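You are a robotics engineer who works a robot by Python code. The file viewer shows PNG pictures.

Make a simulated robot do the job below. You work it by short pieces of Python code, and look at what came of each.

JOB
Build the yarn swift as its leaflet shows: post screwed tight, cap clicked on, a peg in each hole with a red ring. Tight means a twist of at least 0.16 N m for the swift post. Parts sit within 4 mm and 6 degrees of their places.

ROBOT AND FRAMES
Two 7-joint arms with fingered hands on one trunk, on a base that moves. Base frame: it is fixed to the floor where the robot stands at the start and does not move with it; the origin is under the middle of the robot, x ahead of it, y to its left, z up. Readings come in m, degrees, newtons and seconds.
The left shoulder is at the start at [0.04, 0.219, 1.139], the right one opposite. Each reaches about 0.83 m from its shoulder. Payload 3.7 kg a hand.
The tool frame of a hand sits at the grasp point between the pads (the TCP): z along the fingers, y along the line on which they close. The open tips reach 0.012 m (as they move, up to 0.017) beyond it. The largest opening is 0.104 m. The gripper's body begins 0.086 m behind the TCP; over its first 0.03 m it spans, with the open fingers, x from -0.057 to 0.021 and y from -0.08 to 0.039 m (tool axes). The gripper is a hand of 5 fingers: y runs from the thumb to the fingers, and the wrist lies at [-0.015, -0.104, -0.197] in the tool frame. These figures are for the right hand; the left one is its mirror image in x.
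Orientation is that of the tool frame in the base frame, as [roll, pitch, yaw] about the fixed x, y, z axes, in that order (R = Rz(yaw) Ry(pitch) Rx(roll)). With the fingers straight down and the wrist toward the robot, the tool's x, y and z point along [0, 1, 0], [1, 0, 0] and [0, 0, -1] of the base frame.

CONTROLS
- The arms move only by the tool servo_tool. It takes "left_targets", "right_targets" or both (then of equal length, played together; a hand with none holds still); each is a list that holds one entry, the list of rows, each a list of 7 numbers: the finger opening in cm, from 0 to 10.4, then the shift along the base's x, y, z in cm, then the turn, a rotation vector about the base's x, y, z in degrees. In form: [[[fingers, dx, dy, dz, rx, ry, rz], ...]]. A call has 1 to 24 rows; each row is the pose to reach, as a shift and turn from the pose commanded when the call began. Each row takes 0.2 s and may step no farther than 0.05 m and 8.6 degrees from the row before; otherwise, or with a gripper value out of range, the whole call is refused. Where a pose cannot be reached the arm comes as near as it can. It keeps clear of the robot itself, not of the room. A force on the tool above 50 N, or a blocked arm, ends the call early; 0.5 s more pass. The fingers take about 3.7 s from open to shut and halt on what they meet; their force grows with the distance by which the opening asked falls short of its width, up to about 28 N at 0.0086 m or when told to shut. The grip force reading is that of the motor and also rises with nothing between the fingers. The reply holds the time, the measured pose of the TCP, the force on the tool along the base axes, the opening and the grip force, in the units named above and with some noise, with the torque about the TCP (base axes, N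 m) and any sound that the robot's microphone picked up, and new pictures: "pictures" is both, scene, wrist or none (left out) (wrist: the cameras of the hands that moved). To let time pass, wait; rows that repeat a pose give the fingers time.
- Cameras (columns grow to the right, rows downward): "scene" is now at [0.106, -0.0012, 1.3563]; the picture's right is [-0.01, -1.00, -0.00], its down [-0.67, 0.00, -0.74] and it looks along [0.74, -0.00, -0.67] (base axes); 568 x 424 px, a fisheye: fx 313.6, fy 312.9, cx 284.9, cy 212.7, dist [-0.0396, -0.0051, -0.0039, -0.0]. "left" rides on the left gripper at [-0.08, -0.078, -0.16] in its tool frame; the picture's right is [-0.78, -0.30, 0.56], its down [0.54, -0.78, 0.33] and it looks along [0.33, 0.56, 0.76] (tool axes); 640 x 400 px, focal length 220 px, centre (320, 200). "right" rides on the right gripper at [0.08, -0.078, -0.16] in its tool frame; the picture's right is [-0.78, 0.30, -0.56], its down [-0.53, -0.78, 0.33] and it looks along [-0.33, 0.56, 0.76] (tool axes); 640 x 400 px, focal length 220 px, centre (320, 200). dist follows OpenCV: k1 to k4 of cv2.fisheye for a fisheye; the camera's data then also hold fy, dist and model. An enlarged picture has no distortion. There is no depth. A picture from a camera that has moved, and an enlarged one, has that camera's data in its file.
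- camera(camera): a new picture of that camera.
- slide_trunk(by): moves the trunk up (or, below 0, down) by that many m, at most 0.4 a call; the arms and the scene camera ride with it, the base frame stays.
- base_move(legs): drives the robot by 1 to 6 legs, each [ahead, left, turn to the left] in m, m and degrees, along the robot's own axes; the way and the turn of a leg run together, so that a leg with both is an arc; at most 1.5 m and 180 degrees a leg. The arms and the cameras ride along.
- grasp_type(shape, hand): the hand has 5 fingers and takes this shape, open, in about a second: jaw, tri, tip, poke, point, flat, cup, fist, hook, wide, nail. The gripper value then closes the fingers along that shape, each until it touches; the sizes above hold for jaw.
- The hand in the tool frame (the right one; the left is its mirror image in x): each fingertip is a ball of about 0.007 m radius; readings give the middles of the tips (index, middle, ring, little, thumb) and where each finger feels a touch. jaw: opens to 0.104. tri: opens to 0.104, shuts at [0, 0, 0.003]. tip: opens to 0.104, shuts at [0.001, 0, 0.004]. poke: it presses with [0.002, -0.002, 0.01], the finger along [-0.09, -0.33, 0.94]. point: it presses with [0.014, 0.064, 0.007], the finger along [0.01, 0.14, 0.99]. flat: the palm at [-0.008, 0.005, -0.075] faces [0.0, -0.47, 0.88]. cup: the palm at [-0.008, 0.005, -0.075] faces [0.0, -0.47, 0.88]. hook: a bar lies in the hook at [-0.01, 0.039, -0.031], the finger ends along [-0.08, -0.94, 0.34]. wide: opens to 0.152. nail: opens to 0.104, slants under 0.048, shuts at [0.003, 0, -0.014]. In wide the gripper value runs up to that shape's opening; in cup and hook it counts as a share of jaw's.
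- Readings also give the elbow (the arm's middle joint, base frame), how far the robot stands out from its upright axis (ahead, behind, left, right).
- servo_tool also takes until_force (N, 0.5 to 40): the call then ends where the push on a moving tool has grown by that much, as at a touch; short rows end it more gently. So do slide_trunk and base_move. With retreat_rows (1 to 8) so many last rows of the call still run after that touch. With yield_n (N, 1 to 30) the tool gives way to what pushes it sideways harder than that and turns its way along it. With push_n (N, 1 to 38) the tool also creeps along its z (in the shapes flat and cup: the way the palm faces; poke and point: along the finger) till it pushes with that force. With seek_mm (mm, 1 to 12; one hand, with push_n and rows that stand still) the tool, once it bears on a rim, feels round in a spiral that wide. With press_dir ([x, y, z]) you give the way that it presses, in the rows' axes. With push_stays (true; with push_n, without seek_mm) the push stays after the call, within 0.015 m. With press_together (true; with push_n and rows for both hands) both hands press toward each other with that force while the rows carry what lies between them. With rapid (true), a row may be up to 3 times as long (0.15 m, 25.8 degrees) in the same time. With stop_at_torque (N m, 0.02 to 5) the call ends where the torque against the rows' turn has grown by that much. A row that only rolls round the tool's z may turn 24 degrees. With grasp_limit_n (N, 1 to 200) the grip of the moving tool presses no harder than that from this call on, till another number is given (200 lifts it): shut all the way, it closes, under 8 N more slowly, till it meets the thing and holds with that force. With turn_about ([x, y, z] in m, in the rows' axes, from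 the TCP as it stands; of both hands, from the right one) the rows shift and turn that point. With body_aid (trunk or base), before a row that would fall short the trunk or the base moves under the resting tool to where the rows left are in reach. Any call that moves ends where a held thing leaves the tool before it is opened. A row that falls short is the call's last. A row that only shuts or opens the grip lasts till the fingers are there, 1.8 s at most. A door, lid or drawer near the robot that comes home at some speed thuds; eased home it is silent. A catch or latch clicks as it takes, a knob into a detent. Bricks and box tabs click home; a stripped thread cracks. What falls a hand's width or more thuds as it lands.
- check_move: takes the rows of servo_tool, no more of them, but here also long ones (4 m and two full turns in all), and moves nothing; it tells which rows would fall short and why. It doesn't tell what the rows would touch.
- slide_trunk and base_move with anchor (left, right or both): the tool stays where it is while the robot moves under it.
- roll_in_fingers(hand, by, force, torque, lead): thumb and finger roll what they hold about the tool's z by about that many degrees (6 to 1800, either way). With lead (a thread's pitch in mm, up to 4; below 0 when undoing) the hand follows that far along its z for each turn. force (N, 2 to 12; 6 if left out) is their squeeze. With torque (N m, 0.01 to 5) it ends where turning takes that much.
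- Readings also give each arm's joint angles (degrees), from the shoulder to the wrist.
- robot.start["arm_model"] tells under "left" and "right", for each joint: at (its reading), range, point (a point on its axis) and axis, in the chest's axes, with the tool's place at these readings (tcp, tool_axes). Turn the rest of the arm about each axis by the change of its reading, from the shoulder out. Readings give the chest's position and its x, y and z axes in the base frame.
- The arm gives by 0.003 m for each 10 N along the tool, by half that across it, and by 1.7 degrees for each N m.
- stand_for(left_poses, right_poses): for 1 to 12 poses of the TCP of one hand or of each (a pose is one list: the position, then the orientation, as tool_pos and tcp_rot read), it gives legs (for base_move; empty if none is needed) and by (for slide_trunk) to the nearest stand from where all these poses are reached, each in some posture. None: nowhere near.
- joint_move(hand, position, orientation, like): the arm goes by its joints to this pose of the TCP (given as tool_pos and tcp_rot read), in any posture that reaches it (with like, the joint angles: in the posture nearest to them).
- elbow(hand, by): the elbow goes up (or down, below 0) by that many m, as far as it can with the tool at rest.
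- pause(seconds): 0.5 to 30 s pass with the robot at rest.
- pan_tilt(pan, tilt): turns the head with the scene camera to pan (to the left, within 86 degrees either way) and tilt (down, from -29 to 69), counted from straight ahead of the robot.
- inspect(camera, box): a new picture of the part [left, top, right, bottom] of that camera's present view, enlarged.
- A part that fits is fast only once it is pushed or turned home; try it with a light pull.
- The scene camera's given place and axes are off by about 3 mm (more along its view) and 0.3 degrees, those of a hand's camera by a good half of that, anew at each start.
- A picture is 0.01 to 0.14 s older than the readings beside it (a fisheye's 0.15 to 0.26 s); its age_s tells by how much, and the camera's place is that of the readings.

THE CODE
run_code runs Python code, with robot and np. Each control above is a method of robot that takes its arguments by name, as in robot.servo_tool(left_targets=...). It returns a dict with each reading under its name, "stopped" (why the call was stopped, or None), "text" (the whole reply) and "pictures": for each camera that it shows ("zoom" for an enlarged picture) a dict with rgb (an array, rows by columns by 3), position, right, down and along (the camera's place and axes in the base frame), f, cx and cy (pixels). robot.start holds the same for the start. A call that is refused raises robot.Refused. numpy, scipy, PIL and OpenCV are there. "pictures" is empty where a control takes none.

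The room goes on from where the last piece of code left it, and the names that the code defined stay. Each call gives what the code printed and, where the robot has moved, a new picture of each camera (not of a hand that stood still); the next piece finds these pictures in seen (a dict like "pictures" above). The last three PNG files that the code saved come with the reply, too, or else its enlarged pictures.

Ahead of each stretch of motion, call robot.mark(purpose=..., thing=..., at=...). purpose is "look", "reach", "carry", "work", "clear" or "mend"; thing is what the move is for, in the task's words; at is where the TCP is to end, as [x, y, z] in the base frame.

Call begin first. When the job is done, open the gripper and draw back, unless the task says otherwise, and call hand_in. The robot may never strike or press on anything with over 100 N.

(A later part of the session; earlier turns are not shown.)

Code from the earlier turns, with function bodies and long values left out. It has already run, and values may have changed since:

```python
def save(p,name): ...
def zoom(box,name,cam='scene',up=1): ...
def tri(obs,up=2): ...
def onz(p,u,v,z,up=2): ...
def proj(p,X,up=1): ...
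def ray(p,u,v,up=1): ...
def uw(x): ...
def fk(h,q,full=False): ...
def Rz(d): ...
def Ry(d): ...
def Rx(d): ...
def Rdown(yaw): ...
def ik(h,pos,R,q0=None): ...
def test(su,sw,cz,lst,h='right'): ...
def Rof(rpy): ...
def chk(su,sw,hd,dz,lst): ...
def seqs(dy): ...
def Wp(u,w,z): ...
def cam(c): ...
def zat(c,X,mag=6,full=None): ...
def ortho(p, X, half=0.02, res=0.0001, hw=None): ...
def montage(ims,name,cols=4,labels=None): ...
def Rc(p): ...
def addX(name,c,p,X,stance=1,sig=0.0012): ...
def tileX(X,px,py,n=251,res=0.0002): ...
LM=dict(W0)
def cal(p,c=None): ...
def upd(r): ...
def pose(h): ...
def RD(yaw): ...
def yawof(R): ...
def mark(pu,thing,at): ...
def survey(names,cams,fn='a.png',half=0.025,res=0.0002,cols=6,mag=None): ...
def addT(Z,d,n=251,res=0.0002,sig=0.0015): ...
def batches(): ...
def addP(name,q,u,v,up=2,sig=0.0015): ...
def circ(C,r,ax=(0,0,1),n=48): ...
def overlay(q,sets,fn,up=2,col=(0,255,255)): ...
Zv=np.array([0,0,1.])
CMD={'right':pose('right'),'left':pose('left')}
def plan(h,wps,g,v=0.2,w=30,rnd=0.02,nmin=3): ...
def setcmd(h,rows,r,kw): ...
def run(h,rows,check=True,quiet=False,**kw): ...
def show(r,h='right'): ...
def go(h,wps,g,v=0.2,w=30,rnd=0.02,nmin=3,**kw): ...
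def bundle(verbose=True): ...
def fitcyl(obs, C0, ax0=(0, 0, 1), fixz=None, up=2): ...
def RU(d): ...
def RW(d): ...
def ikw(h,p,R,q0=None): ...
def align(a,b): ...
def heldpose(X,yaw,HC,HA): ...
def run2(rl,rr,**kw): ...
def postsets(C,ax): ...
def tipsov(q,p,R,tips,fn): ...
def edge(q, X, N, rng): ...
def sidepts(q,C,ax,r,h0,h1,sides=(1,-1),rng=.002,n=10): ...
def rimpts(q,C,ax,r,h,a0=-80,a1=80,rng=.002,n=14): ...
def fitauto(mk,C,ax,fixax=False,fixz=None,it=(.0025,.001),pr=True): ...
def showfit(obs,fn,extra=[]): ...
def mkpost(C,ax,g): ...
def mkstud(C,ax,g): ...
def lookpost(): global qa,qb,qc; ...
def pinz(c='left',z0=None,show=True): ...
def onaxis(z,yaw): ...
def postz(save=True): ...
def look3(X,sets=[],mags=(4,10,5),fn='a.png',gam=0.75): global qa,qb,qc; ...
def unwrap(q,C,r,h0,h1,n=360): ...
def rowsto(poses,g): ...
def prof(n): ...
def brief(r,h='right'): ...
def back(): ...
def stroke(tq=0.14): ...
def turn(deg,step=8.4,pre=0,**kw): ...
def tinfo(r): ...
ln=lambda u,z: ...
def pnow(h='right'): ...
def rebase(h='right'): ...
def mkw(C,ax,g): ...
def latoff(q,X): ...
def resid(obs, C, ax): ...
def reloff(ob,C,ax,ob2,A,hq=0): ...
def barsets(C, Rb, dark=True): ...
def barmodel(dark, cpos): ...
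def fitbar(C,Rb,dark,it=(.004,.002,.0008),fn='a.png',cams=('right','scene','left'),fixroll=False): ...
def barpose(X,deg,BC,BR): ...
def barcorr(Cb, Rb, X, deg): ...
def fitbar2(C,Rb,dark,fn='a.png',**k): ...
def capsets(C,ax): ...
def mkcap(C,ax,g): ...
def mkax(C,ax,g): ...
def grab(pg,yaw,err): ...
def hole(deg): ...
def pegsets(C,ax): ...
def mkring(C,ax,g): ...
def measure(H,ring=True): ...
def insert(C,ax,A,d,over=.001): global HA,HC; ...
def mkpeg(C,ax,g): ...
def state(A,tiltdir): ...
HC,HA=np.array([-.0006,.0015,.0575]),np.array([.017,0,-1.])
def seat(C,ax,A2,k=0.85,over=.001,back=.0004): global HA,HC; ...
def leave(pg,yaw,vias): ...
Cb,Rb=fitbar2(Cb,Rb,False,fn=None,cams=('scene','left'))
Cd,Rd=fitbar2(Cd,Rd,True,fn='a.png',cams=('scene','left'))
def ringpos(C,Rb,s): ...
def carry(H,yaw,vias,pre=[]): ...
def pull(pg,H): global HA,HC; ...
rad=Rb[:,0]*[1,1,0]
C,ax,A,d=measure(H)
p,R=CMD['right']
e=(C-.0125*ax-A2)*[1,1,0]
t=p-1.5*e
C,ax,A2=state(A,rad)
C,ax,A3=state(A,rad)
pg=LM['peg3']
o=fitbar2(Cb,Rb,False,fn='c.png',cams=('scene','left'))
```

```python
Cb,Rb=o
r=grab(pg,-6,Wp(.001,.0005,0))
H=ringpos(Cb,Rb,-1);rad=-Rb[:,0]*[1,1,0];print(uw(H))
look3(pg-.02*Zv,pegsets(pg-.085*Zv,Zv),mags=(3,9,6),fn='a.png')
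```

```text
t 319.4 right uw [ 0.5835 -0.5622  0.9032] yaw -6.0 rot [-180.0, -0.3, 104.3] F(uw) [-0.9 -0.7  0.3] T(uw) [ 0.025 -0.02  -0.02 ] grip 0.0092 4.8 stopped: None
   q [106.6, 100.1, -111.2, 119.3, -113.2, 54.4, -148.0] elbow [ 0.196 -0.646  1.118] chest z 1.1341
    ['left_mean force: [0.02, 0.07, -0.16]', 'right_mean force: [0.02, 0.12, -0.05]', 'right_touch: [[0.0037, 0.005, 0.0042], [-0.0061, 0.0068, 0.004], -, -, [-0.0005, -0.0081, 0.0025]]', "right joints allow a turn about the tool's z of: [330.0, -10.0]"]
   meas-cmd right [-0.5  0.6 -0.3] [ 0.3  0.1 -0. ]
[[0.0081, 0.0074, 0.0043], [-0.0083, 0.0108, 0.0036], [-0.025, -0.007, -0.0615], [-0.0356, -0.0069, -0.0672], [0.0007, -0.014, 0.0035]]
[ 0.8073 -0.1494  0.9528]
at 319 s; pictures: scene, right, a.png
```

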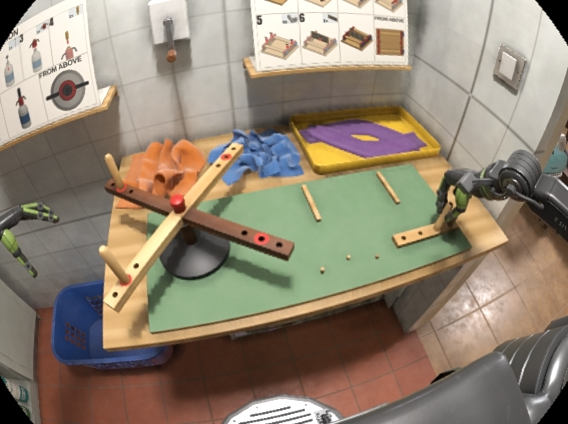

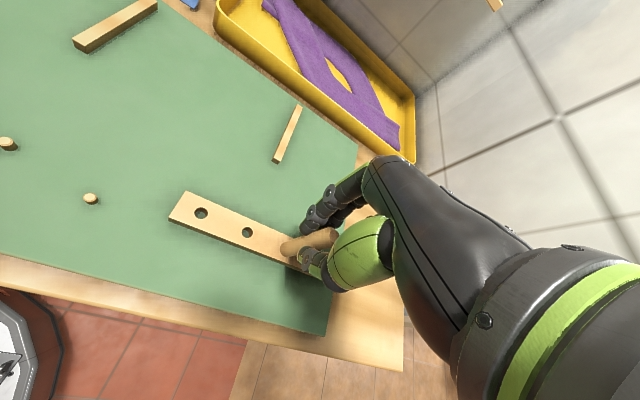

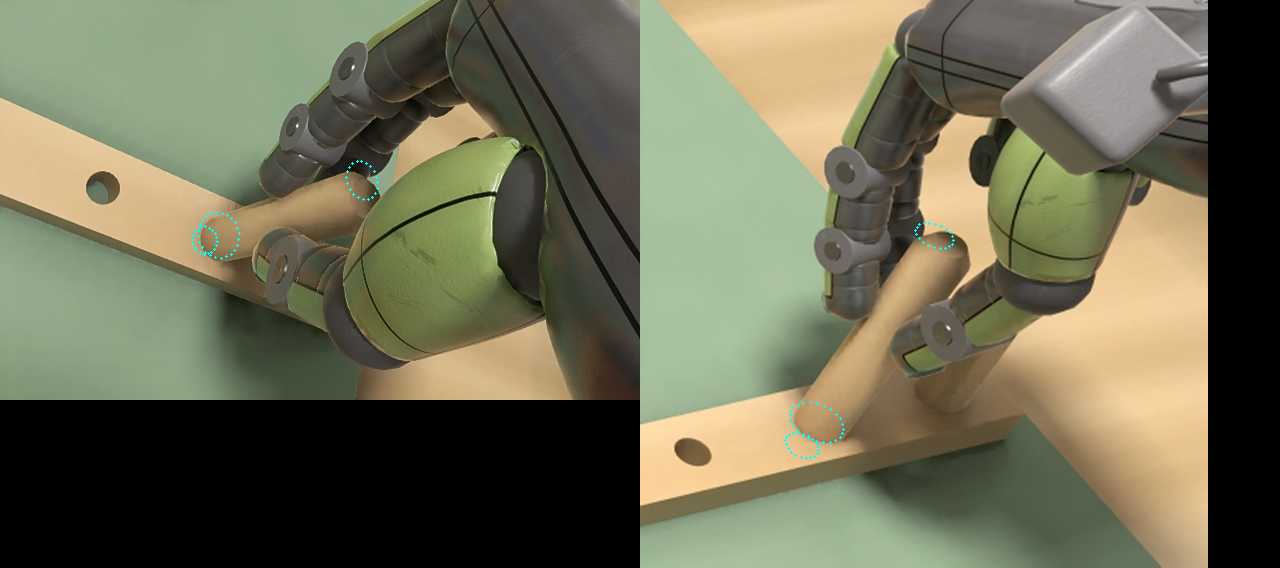

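```python
r=pull(pg,H)
print(r['right_fingertips'],r['right_touch'] if 'right_touch' in r else '')
p,R=pnow();C,ax=p+R@HC,R@HA
look3(C+.03*Zv,pegsets(C,ax),mags=(3.5,9,6),fn='a.png')
C,ax,ob=fitauto(mkpeg,C,ax,it=(.004,.002,.001));print(R.T@(C-p)*1000,R.T@ax)
showfit(ob,'b.png',pegsets(C,ax))
```

```text
[ 0.9129  2.842  58.4734]
   meas-cmd right [ 0.3  0.4 -0.2] [ 0.3 -0.  -0. ]
[[0.0081, 0.0074, 0.0043], [-0.0083, 0.0108, 0.0036], [-0.0245, -0.0065, -0.0636], [-0.0356, -0.0069, -0.0672], [0.0007, -0.014, 0.0035]] [[0.0038, 0.0037, 0.0047], [-0.0063, 0.0071, 0.0045], None, None, [-0.0011, -0.0085, 0.0022]]
fit [ 0.583  -0.5613  0.871 ] tilt uw deg [ 0.44 -1.93] n 78 med res 0.16 out 16
[ 0.9557 -1.5264 58.994 ] [-0.031   0.0097 -0.9995]
at 321 s; pictures: scene, right, a.png, b.png
```

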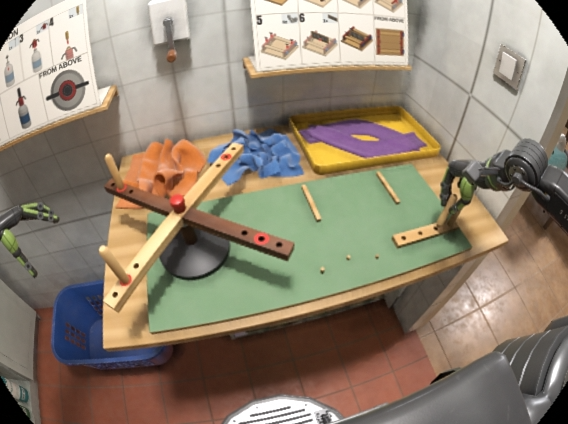

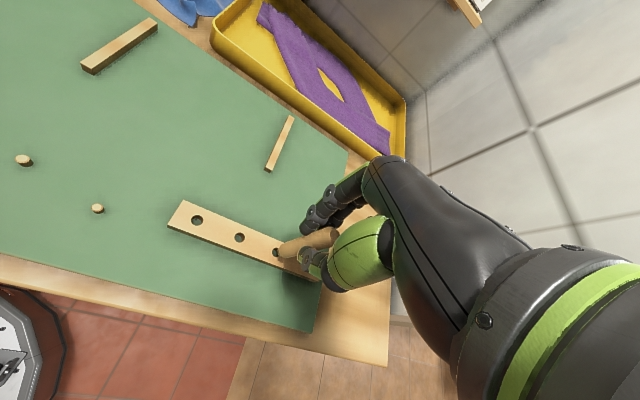

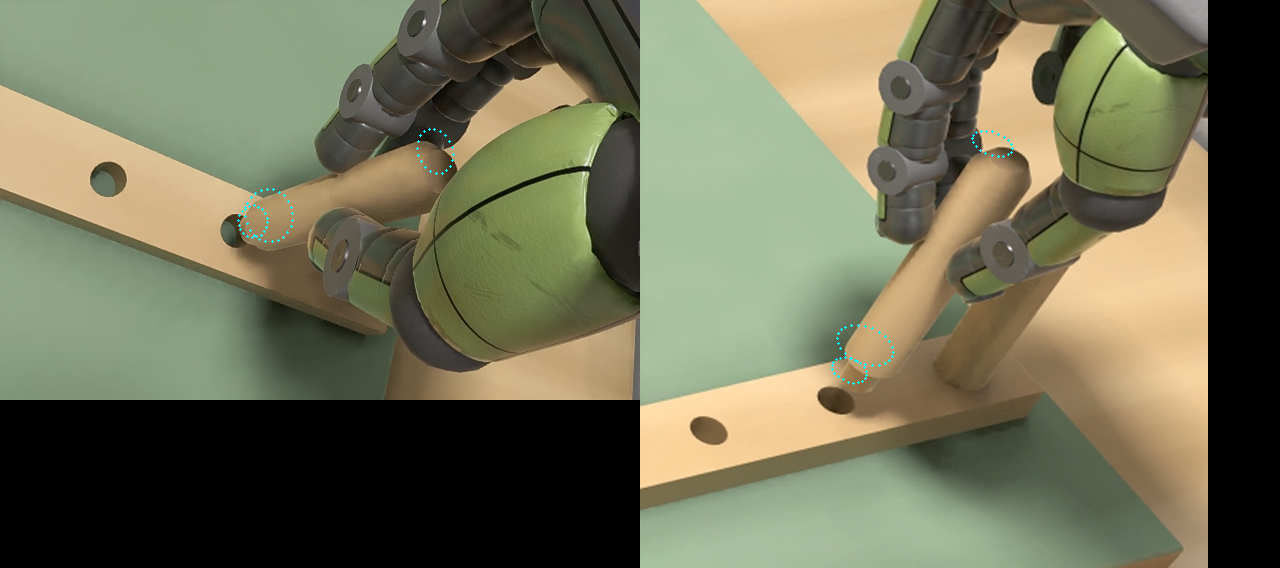

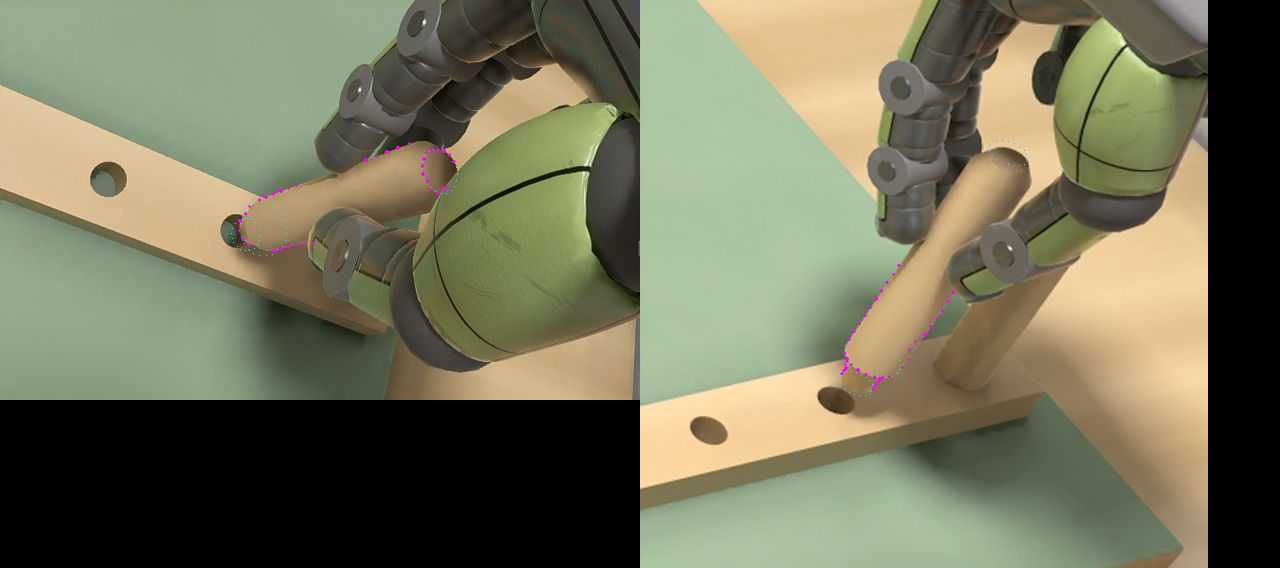

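```python
HC,HA=R.T@(C-p),R.T@ax
r=carry(H,15,[(Wp(.60,-.53,.985),RD(-3)),(Wp(.68,-.39,1.05),RD(6))])
C,ax,A,d=measure(H)
```

```text
20
t 325.6 right uw [ 0.8075 -0.1487  1.0257] yaw 15.1 rot [179.7, 1.4, 125.4] F(uw) [0.4 0.3 0.3] T(uw) [-0.001 -0.032  0.   ] grip 0.0099 6.6 stopped: None
   q [106.4, 19.4, -99.2, 76.7, -101.6, 63.5, -133.1] elbow [ 0.523 -0.419  1.221] chest z 1.1359
    ['right_touch: [[0.0042, 0.005, 0.0045], [-0.0059, 0.0067, 0.0036], -, -, [-0.0017, -0.0072, 0.0017]]', "right joints allow a turn about the tool's z of: [90.0, -20.0]"]
   meas-cmd right [-0.5 -0.4 -2.6] [0.2 0.4 0.1]
[[0.0081, 0.0074, 0.0043], [-0.009, 0.0113, 0.0039], [-0.0251, -0.004, -0.0657], [-0.0364, -0.0054, -0.0695], [0.0001, -0.0139, 0.002]]
now-cmd [ 0.1431  0.6437 -0.3939]
fit [ 0.8091 -0.1486  0.9692] tilt uw deg [-1.22  0.04] n 109 med res 0.19 out 13
fit [ 0.8078 -0.15    0.9528] tilt uw deg [ 0. -0.] n 75 med res 0.18 out 14
right dir [0.54 0.84] off 1.86
scene dir [0.04 1.  ] off 1.45
left dir [0.86 0.5 ] off 2.42
offset uw mm [1.9121 1.2567 0.    ]
direct [1.5223 1.4189 3.3939]
at 326 s; pictures: scene, right, b.png
```

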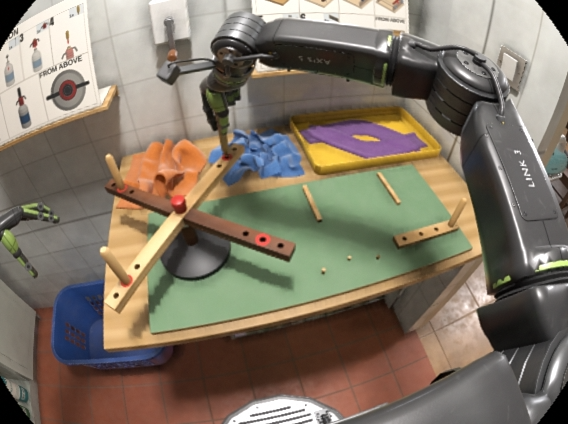

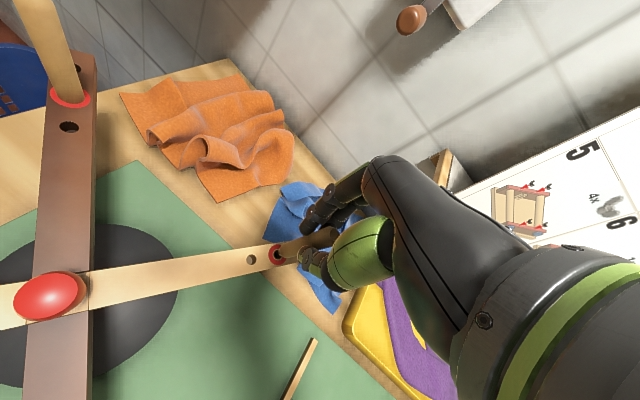

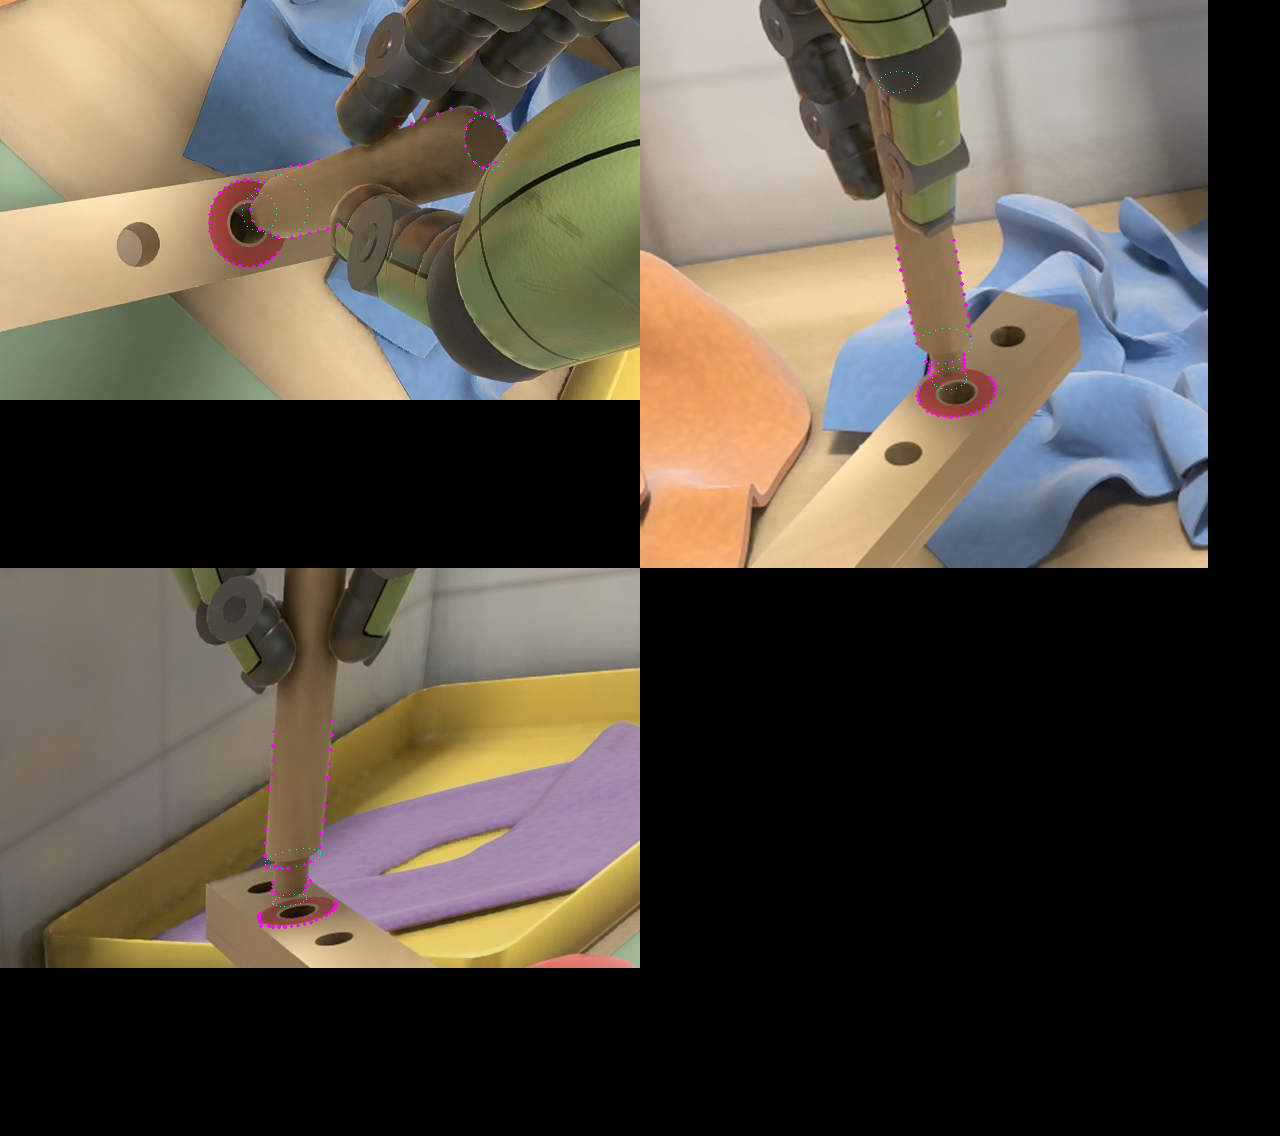

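```python
import time
time.sleep(1.0)
C,ax,A,d=measure(H)
```

```text
now-cmd [ 0.1431  0.6437 -0.3939]
fit [ 0.8091 -0.1486  0.9692] tilt uw deg [-1.25  0.01] n 108 med res 0.19 out 12
fit [ 0.8078 -0.15    0.9528] tilt uw deg [ 0. -0.] n 75 med res 0.19 out 14
right dir [0.54 0.84] off 1.88
scene dir [0.04 1.  ] off 1.46
left dir [0.86 0.5 ] off 2.45
offset uw mm [1.9362 1.267  0.    ]
direct [1.5402 1.4342 3.423 ]
at 326 s; pictures: b.png
```

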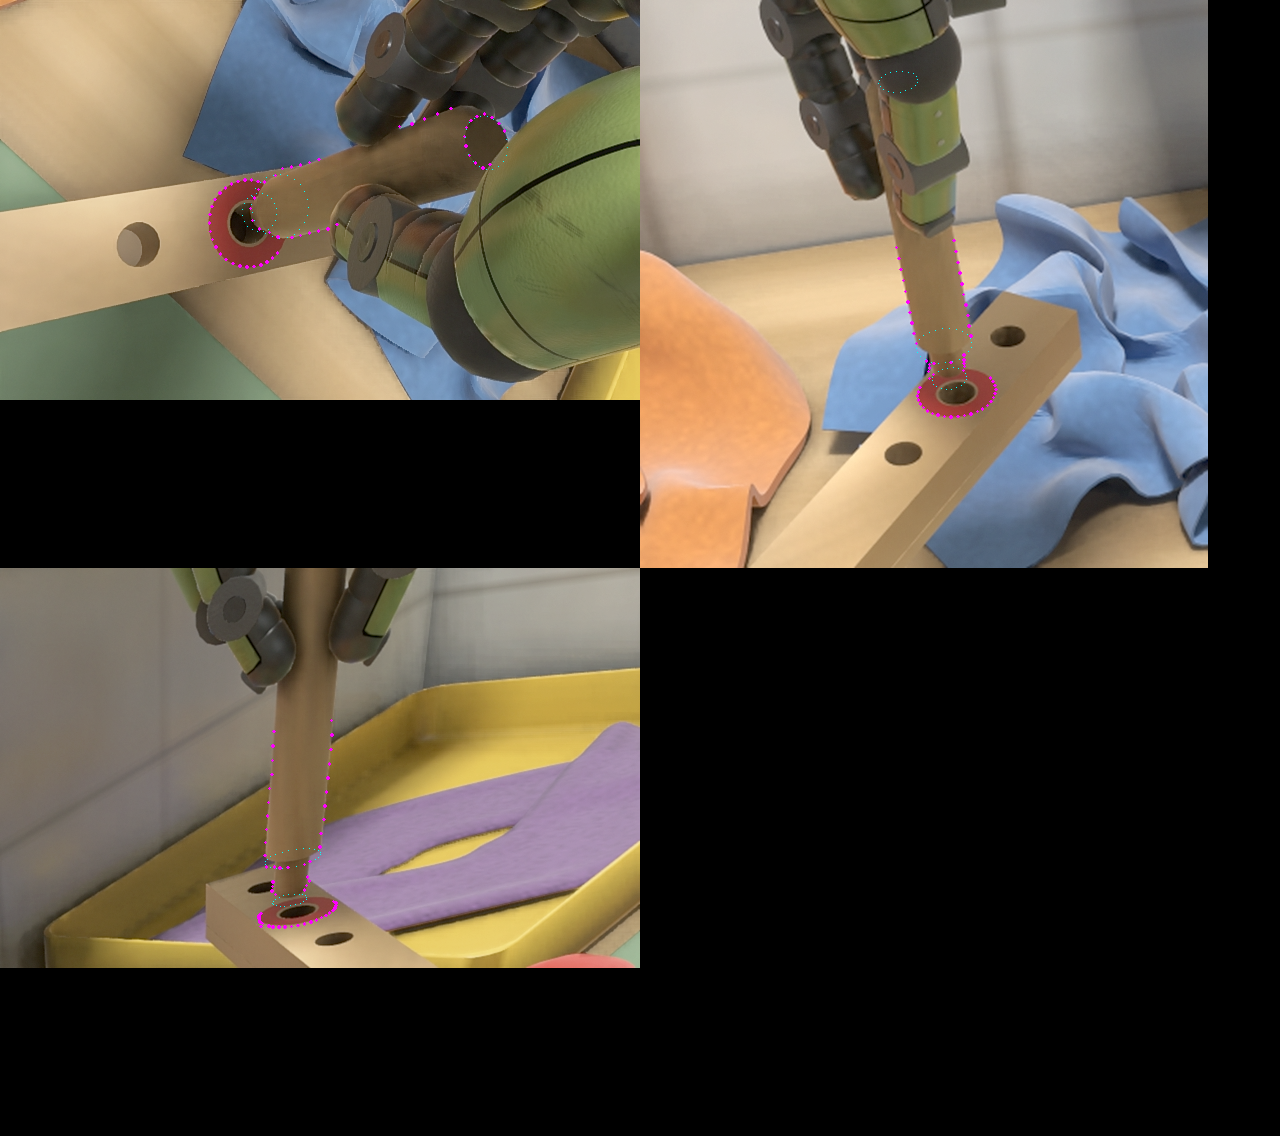

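```python
mark('carry','peg',CMD['right'][0]-.017*Zv)
r=insert(C,ax,A,Wp(.0017,.0010,0),over=-.009)
C,ax,A2=state(A,rad)
```

```text
t 327.4 right uw [ 0.8083 -0.1503  1.0203] yaw 15.1 rot [-179.1, 1.3, 125.4] F(uw) [-0.4  0.1 -0.4] T(uw) [-0.026 -0.012  0.   ] grip 0.0096 7.1 stopped: None
   q [105.7, 19.1, -99.2, 75.7, -100.7, 63.8, -134.2] elbow [ 0.526 -0.418  1.216] chest z 1.1359
    ['right_touch: [[0.0032, 0.0052, 0.0036], [-0.0075, 0.0063, 0.0035], -, -, [-0.0009, -0.0085, 0.0017]]', "right joints allow a turn about the tool's z of: [90.0, -20.0]"]
   meas-cmd right [ 0.4 -0.9 -0.6] [-0.   0.3  0.1]
[-1.8257 -1.0666  9.4783]
fit [ 0.8083 -0.1513  0.9622] tilt uw deg [-0.84  0.95] n 104 med res 0.21 out 15
ring [ 0.807  -0.1499  0.9526] 64 tip-hole (radial,tangential,z) [ 2.16 -0.34 -2.96] in tool [-0.2  2.4 58.8] [-0.006 -0.029 -1.   ]
at 327 s; pictures: scene, right, a.png
```

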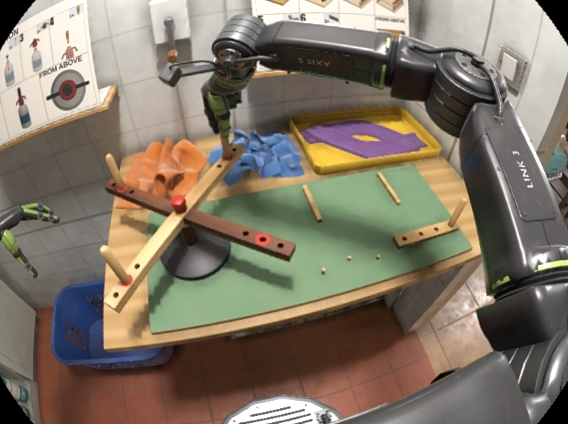

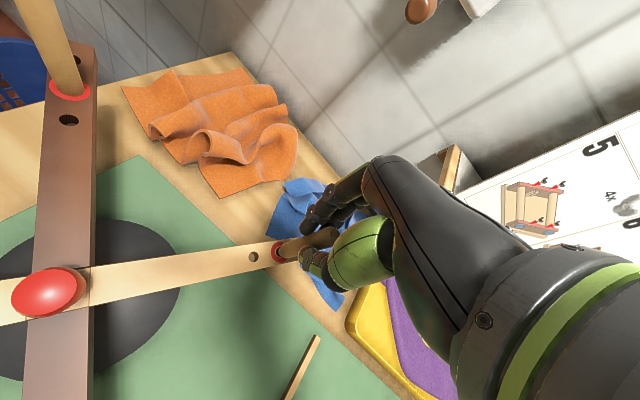

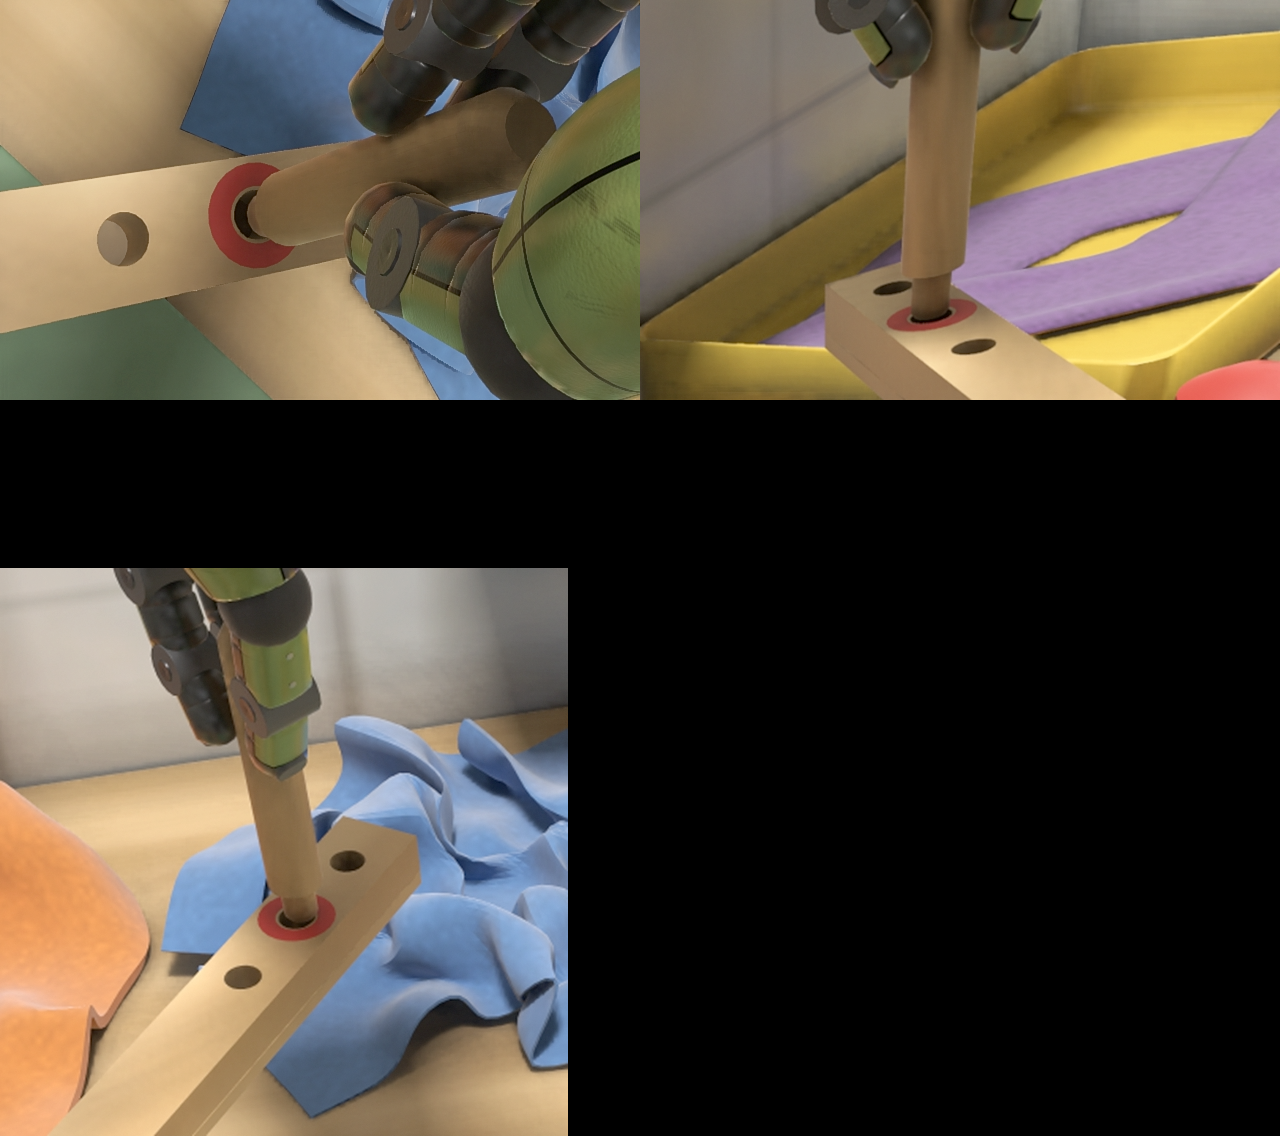

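```python
p,R=CMD['right'];e=(C-.0125*ax-A2)*[1,1,0]
t=p-1.35*e
mark('work','peg',t)
r=run('right',rowsto([(p-.45*e,R),(p-.85*e,R),(p-1.15*e,R),(t,R)],0))
C,ax,A2=state(A,rad)
```

```text
t 328.4 right uw [ 0.8063 -0.1461  1.0208] yaw 15.1 rot [-179.1, 1.3, 125.4] F(uw) [-0.1  0.   0.3] T(uw) [0. 0. 0.] grip 0.0096 6.6 stopped: None
   q [105.8, 18.9, -99.2, 76.1, -100.8, 63.8, -133.7] elbow [ 0.526 -0.417  1.217] chest z 1.1359
    ['right_touch: [[0.0037, 0.0047, 0.0037], [-0.0068, 0.006, 0.0043], -, -, [-0.0004, -0.0079, 0.0024]]', "right joints allow a turn about the tool's z of: [90.0, -20.0]"]
   meas-cmd right [ 0.4  1.  -0.1] [-0.   0.3  0.1]
fit [ 0.807  -0.1499  0.9615] tilt uw deg [-0.7   0.74] n 103 med res 0.18 out 21
ring [ 0.8072 -0.1504  0.9536] 61 tip-hole (radial,tangential,z) [-0.26  0.2  -4.61] in tool [-0.5  1.9 59.1] [-0.011 -0.026 -1.   ]
at 328 s; pictures: scene, a.png
```

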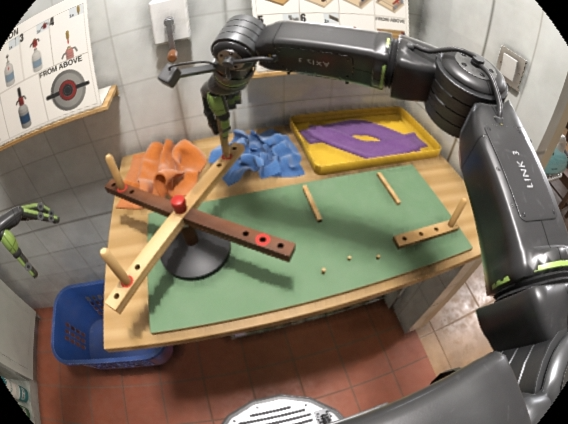

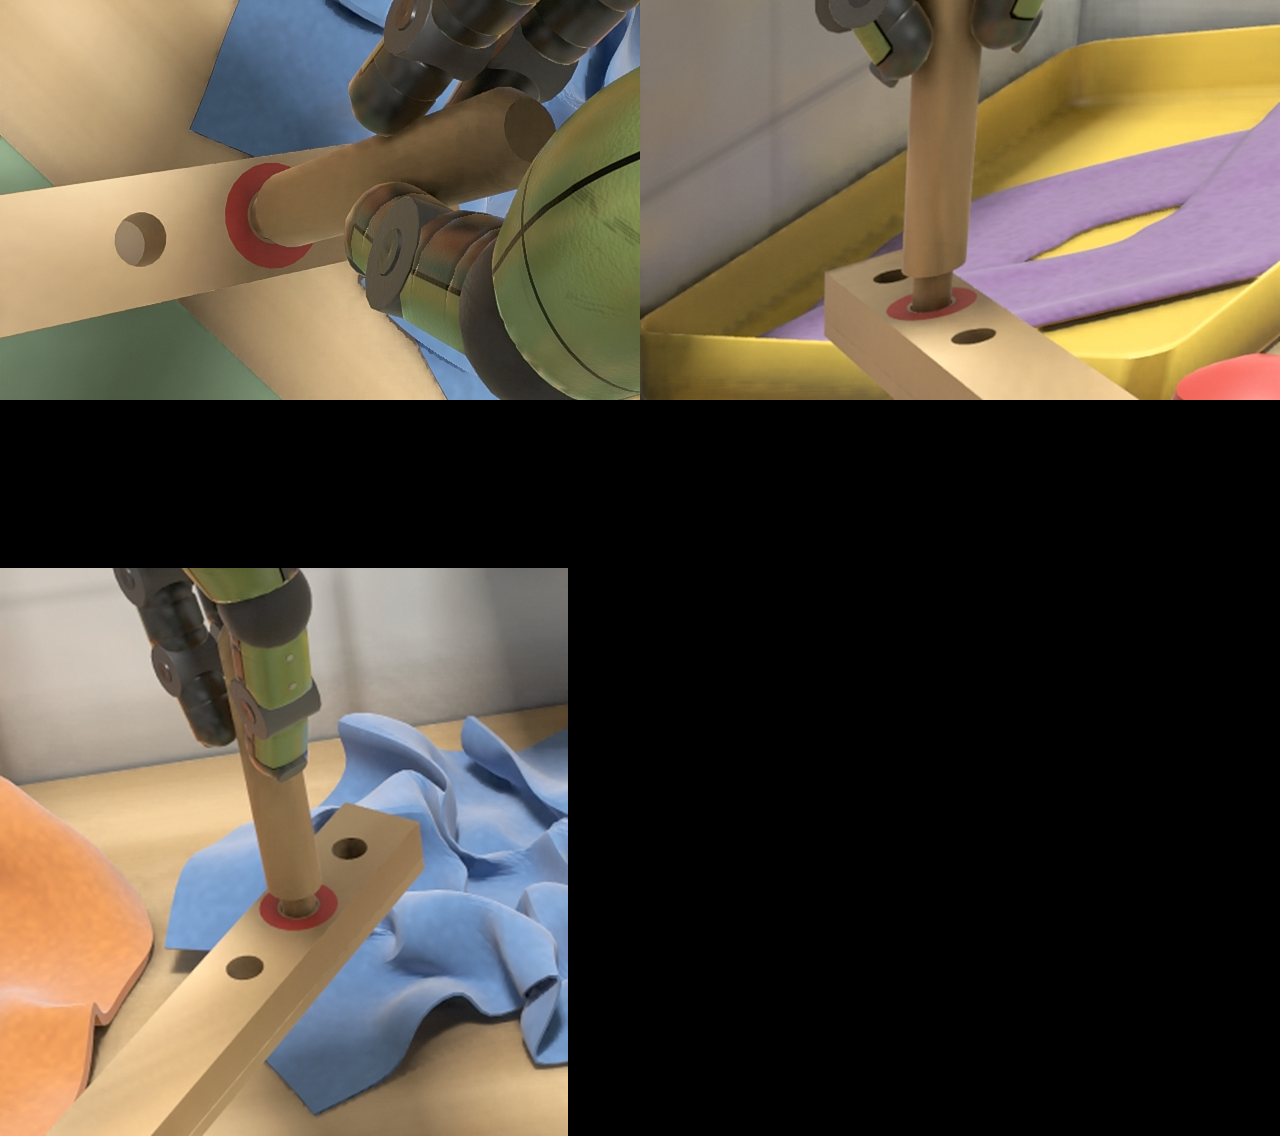

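```python
mark('work','peg',CMD['right'][0]-.011*Zv)
r=seat(C,ax,A2,over=.003)
C,ax,A3=state(A,rad)
```

```text
t 330.4 right uw [ 0.8073 -0.1468  1.0114] yaw 15.1 rot [-178.9, 0.6, 125.4] F(uw) [-0.4  0.6 -0.3] T(uw) [-0.002  0.022 -0.02 ] grip 0.0096 6.8 stopped: None
   q [104.7, 19.3, -99.4, 76.2, -101.2, 62.9, -133.5] elbow [ 0.526 -0.42   1.211] chest z 1.1359
    ['right_touch: [[0.0041, 0.0051, 0.004], [-0.0067, 0.0057, 0.0035], -, -, [-0.0011, -0.0085, 0.0022]]', "right joints allow a turn about the tool's z of: [90.0, -20.0]"]
   meas-cmd right [0.7 1.2 1.3] [0.  0.1 0.1]
fit [ 0.8069 -0.1497  0.9524] tilt uw deg [0.12 0.54] n 106 med res 0.13 out 9
ring [ 0.807  -0.1497  0.9537] 72 tip-hole (radial,tangential,z) [ -0.01  -0.21 -13.79] in tool [-1.   0.3 58.2] [-0.005 -0.015 -1.   ]
at 330 s; pictures: scene, right, a.png
```

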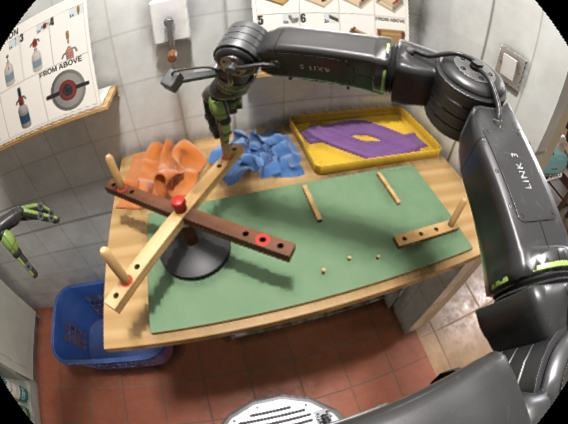

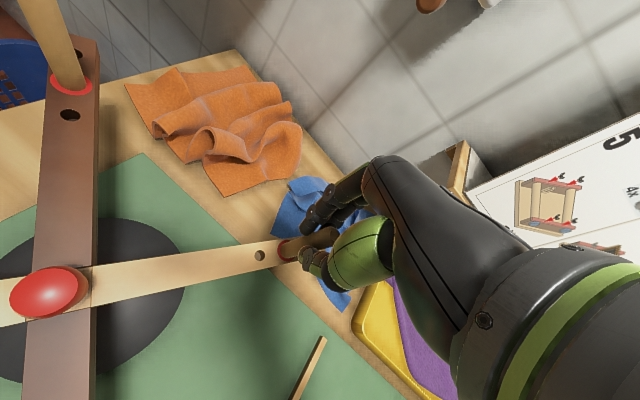

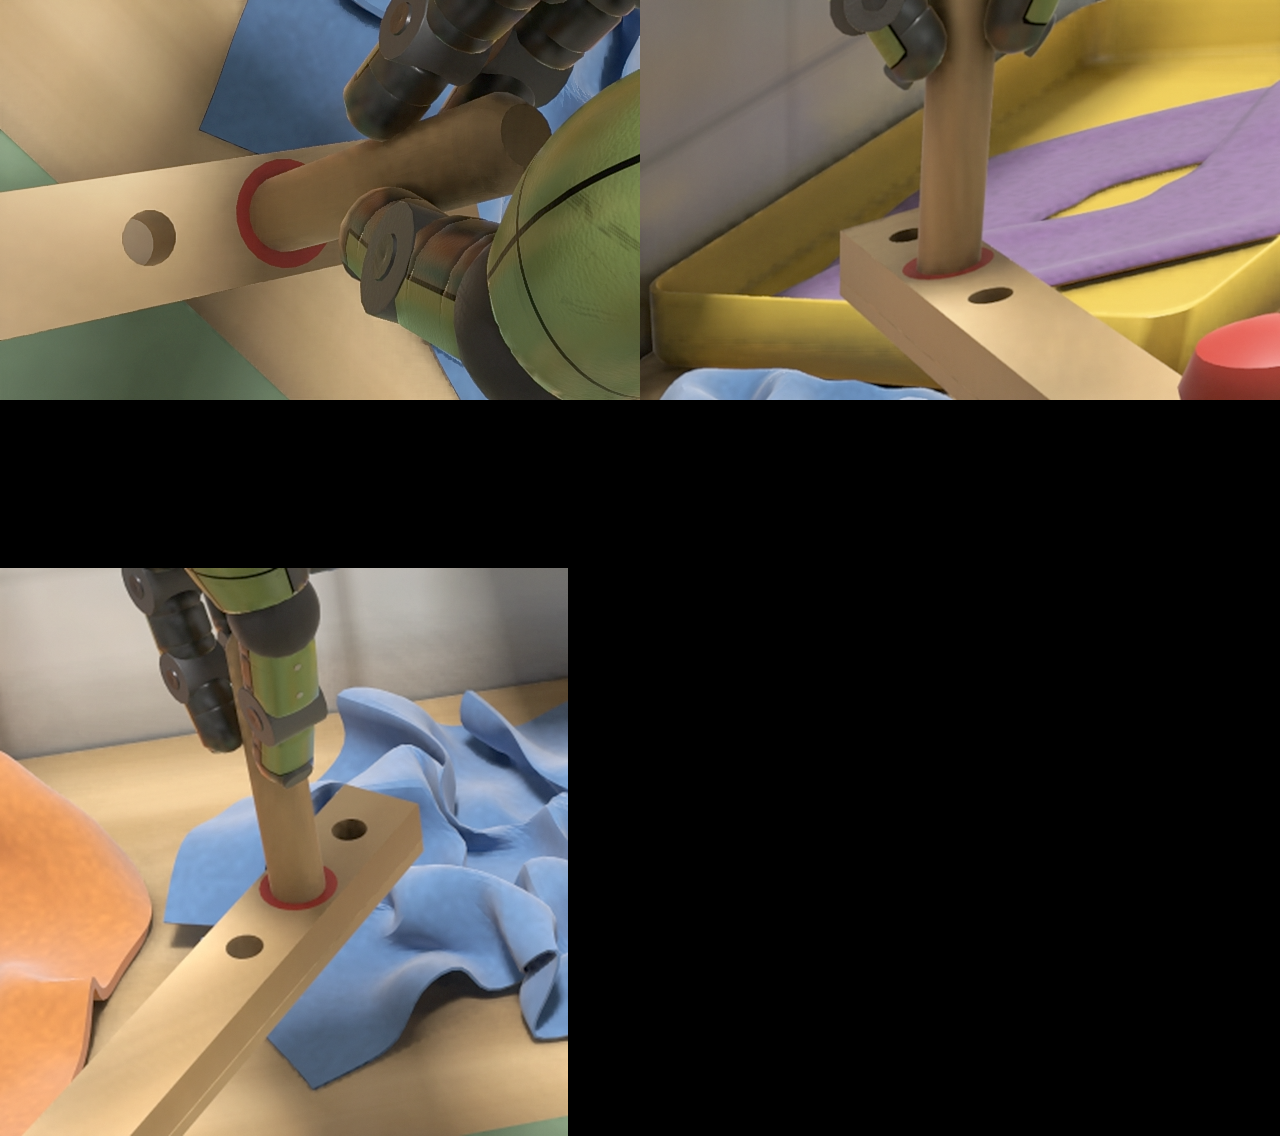

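```python
pg=LM['peg4']
r=leave(pg,-10,[(Wp(.76,-.25,1.07),RD(10))])
o=fitbar2(Cd,Rd,True,fn='c.png',cams=('scene','left'))
look3(pg-.02*Zv,pegsets(pg-.085*Zv,Zv),mags=(3,9,6),fn='a.png')
print(uw(pnow()[0]-CMD['right'][0])*1000)
```

```text
meas-cmd right [0.7 1.3 1.3] [0.  0.1 0.1]
t 336.8 right uw [ 0.5873 -0.6088  0.949 ] yaw -10.1 rot [-179.7, -0.3, 100.2] F(uw) [-0.2 -1.1  0.8] T(uw) [ 0.034 -0.023  0.   ] grip 0.0313 0.0 stopped: None
   q [112.5, 101.1, -106.8, 112.8, -106.3, 62.5, -155.2] elbow [ 0.194 -0.645  1.113] chest z 1.1346
    ["right joints allow a turn about the tool's z of: [330.0, -10.0]"]
   meas-cmd right [ 0.6 -0.9  0.4] [ 0.2  0.3 -0.1]
bar [ 0.6818 -0.0497  0.9538] dir 51.98 pitch -0.23 roll -0.29 n 368 med 0.19
  in tool [565.5  -4.9  -4. ] len [0.883 0.47  0.004] up [ 0.009 -0.009 -1.   ]
bar [ 0.6819 -0.0497  0.9537] dir 51.98 pitch -0.22 roll -0.30 n 348 med 0.09
  in tool [565.5  -4.8  -3.9] len [0.883 0.47  0.003] up [ 0.009 -0.009 -1.   ]
[ 1.8328  0.4271 -0.4112]
at 337 s; pictures: scene, right, c.png, a.png
```

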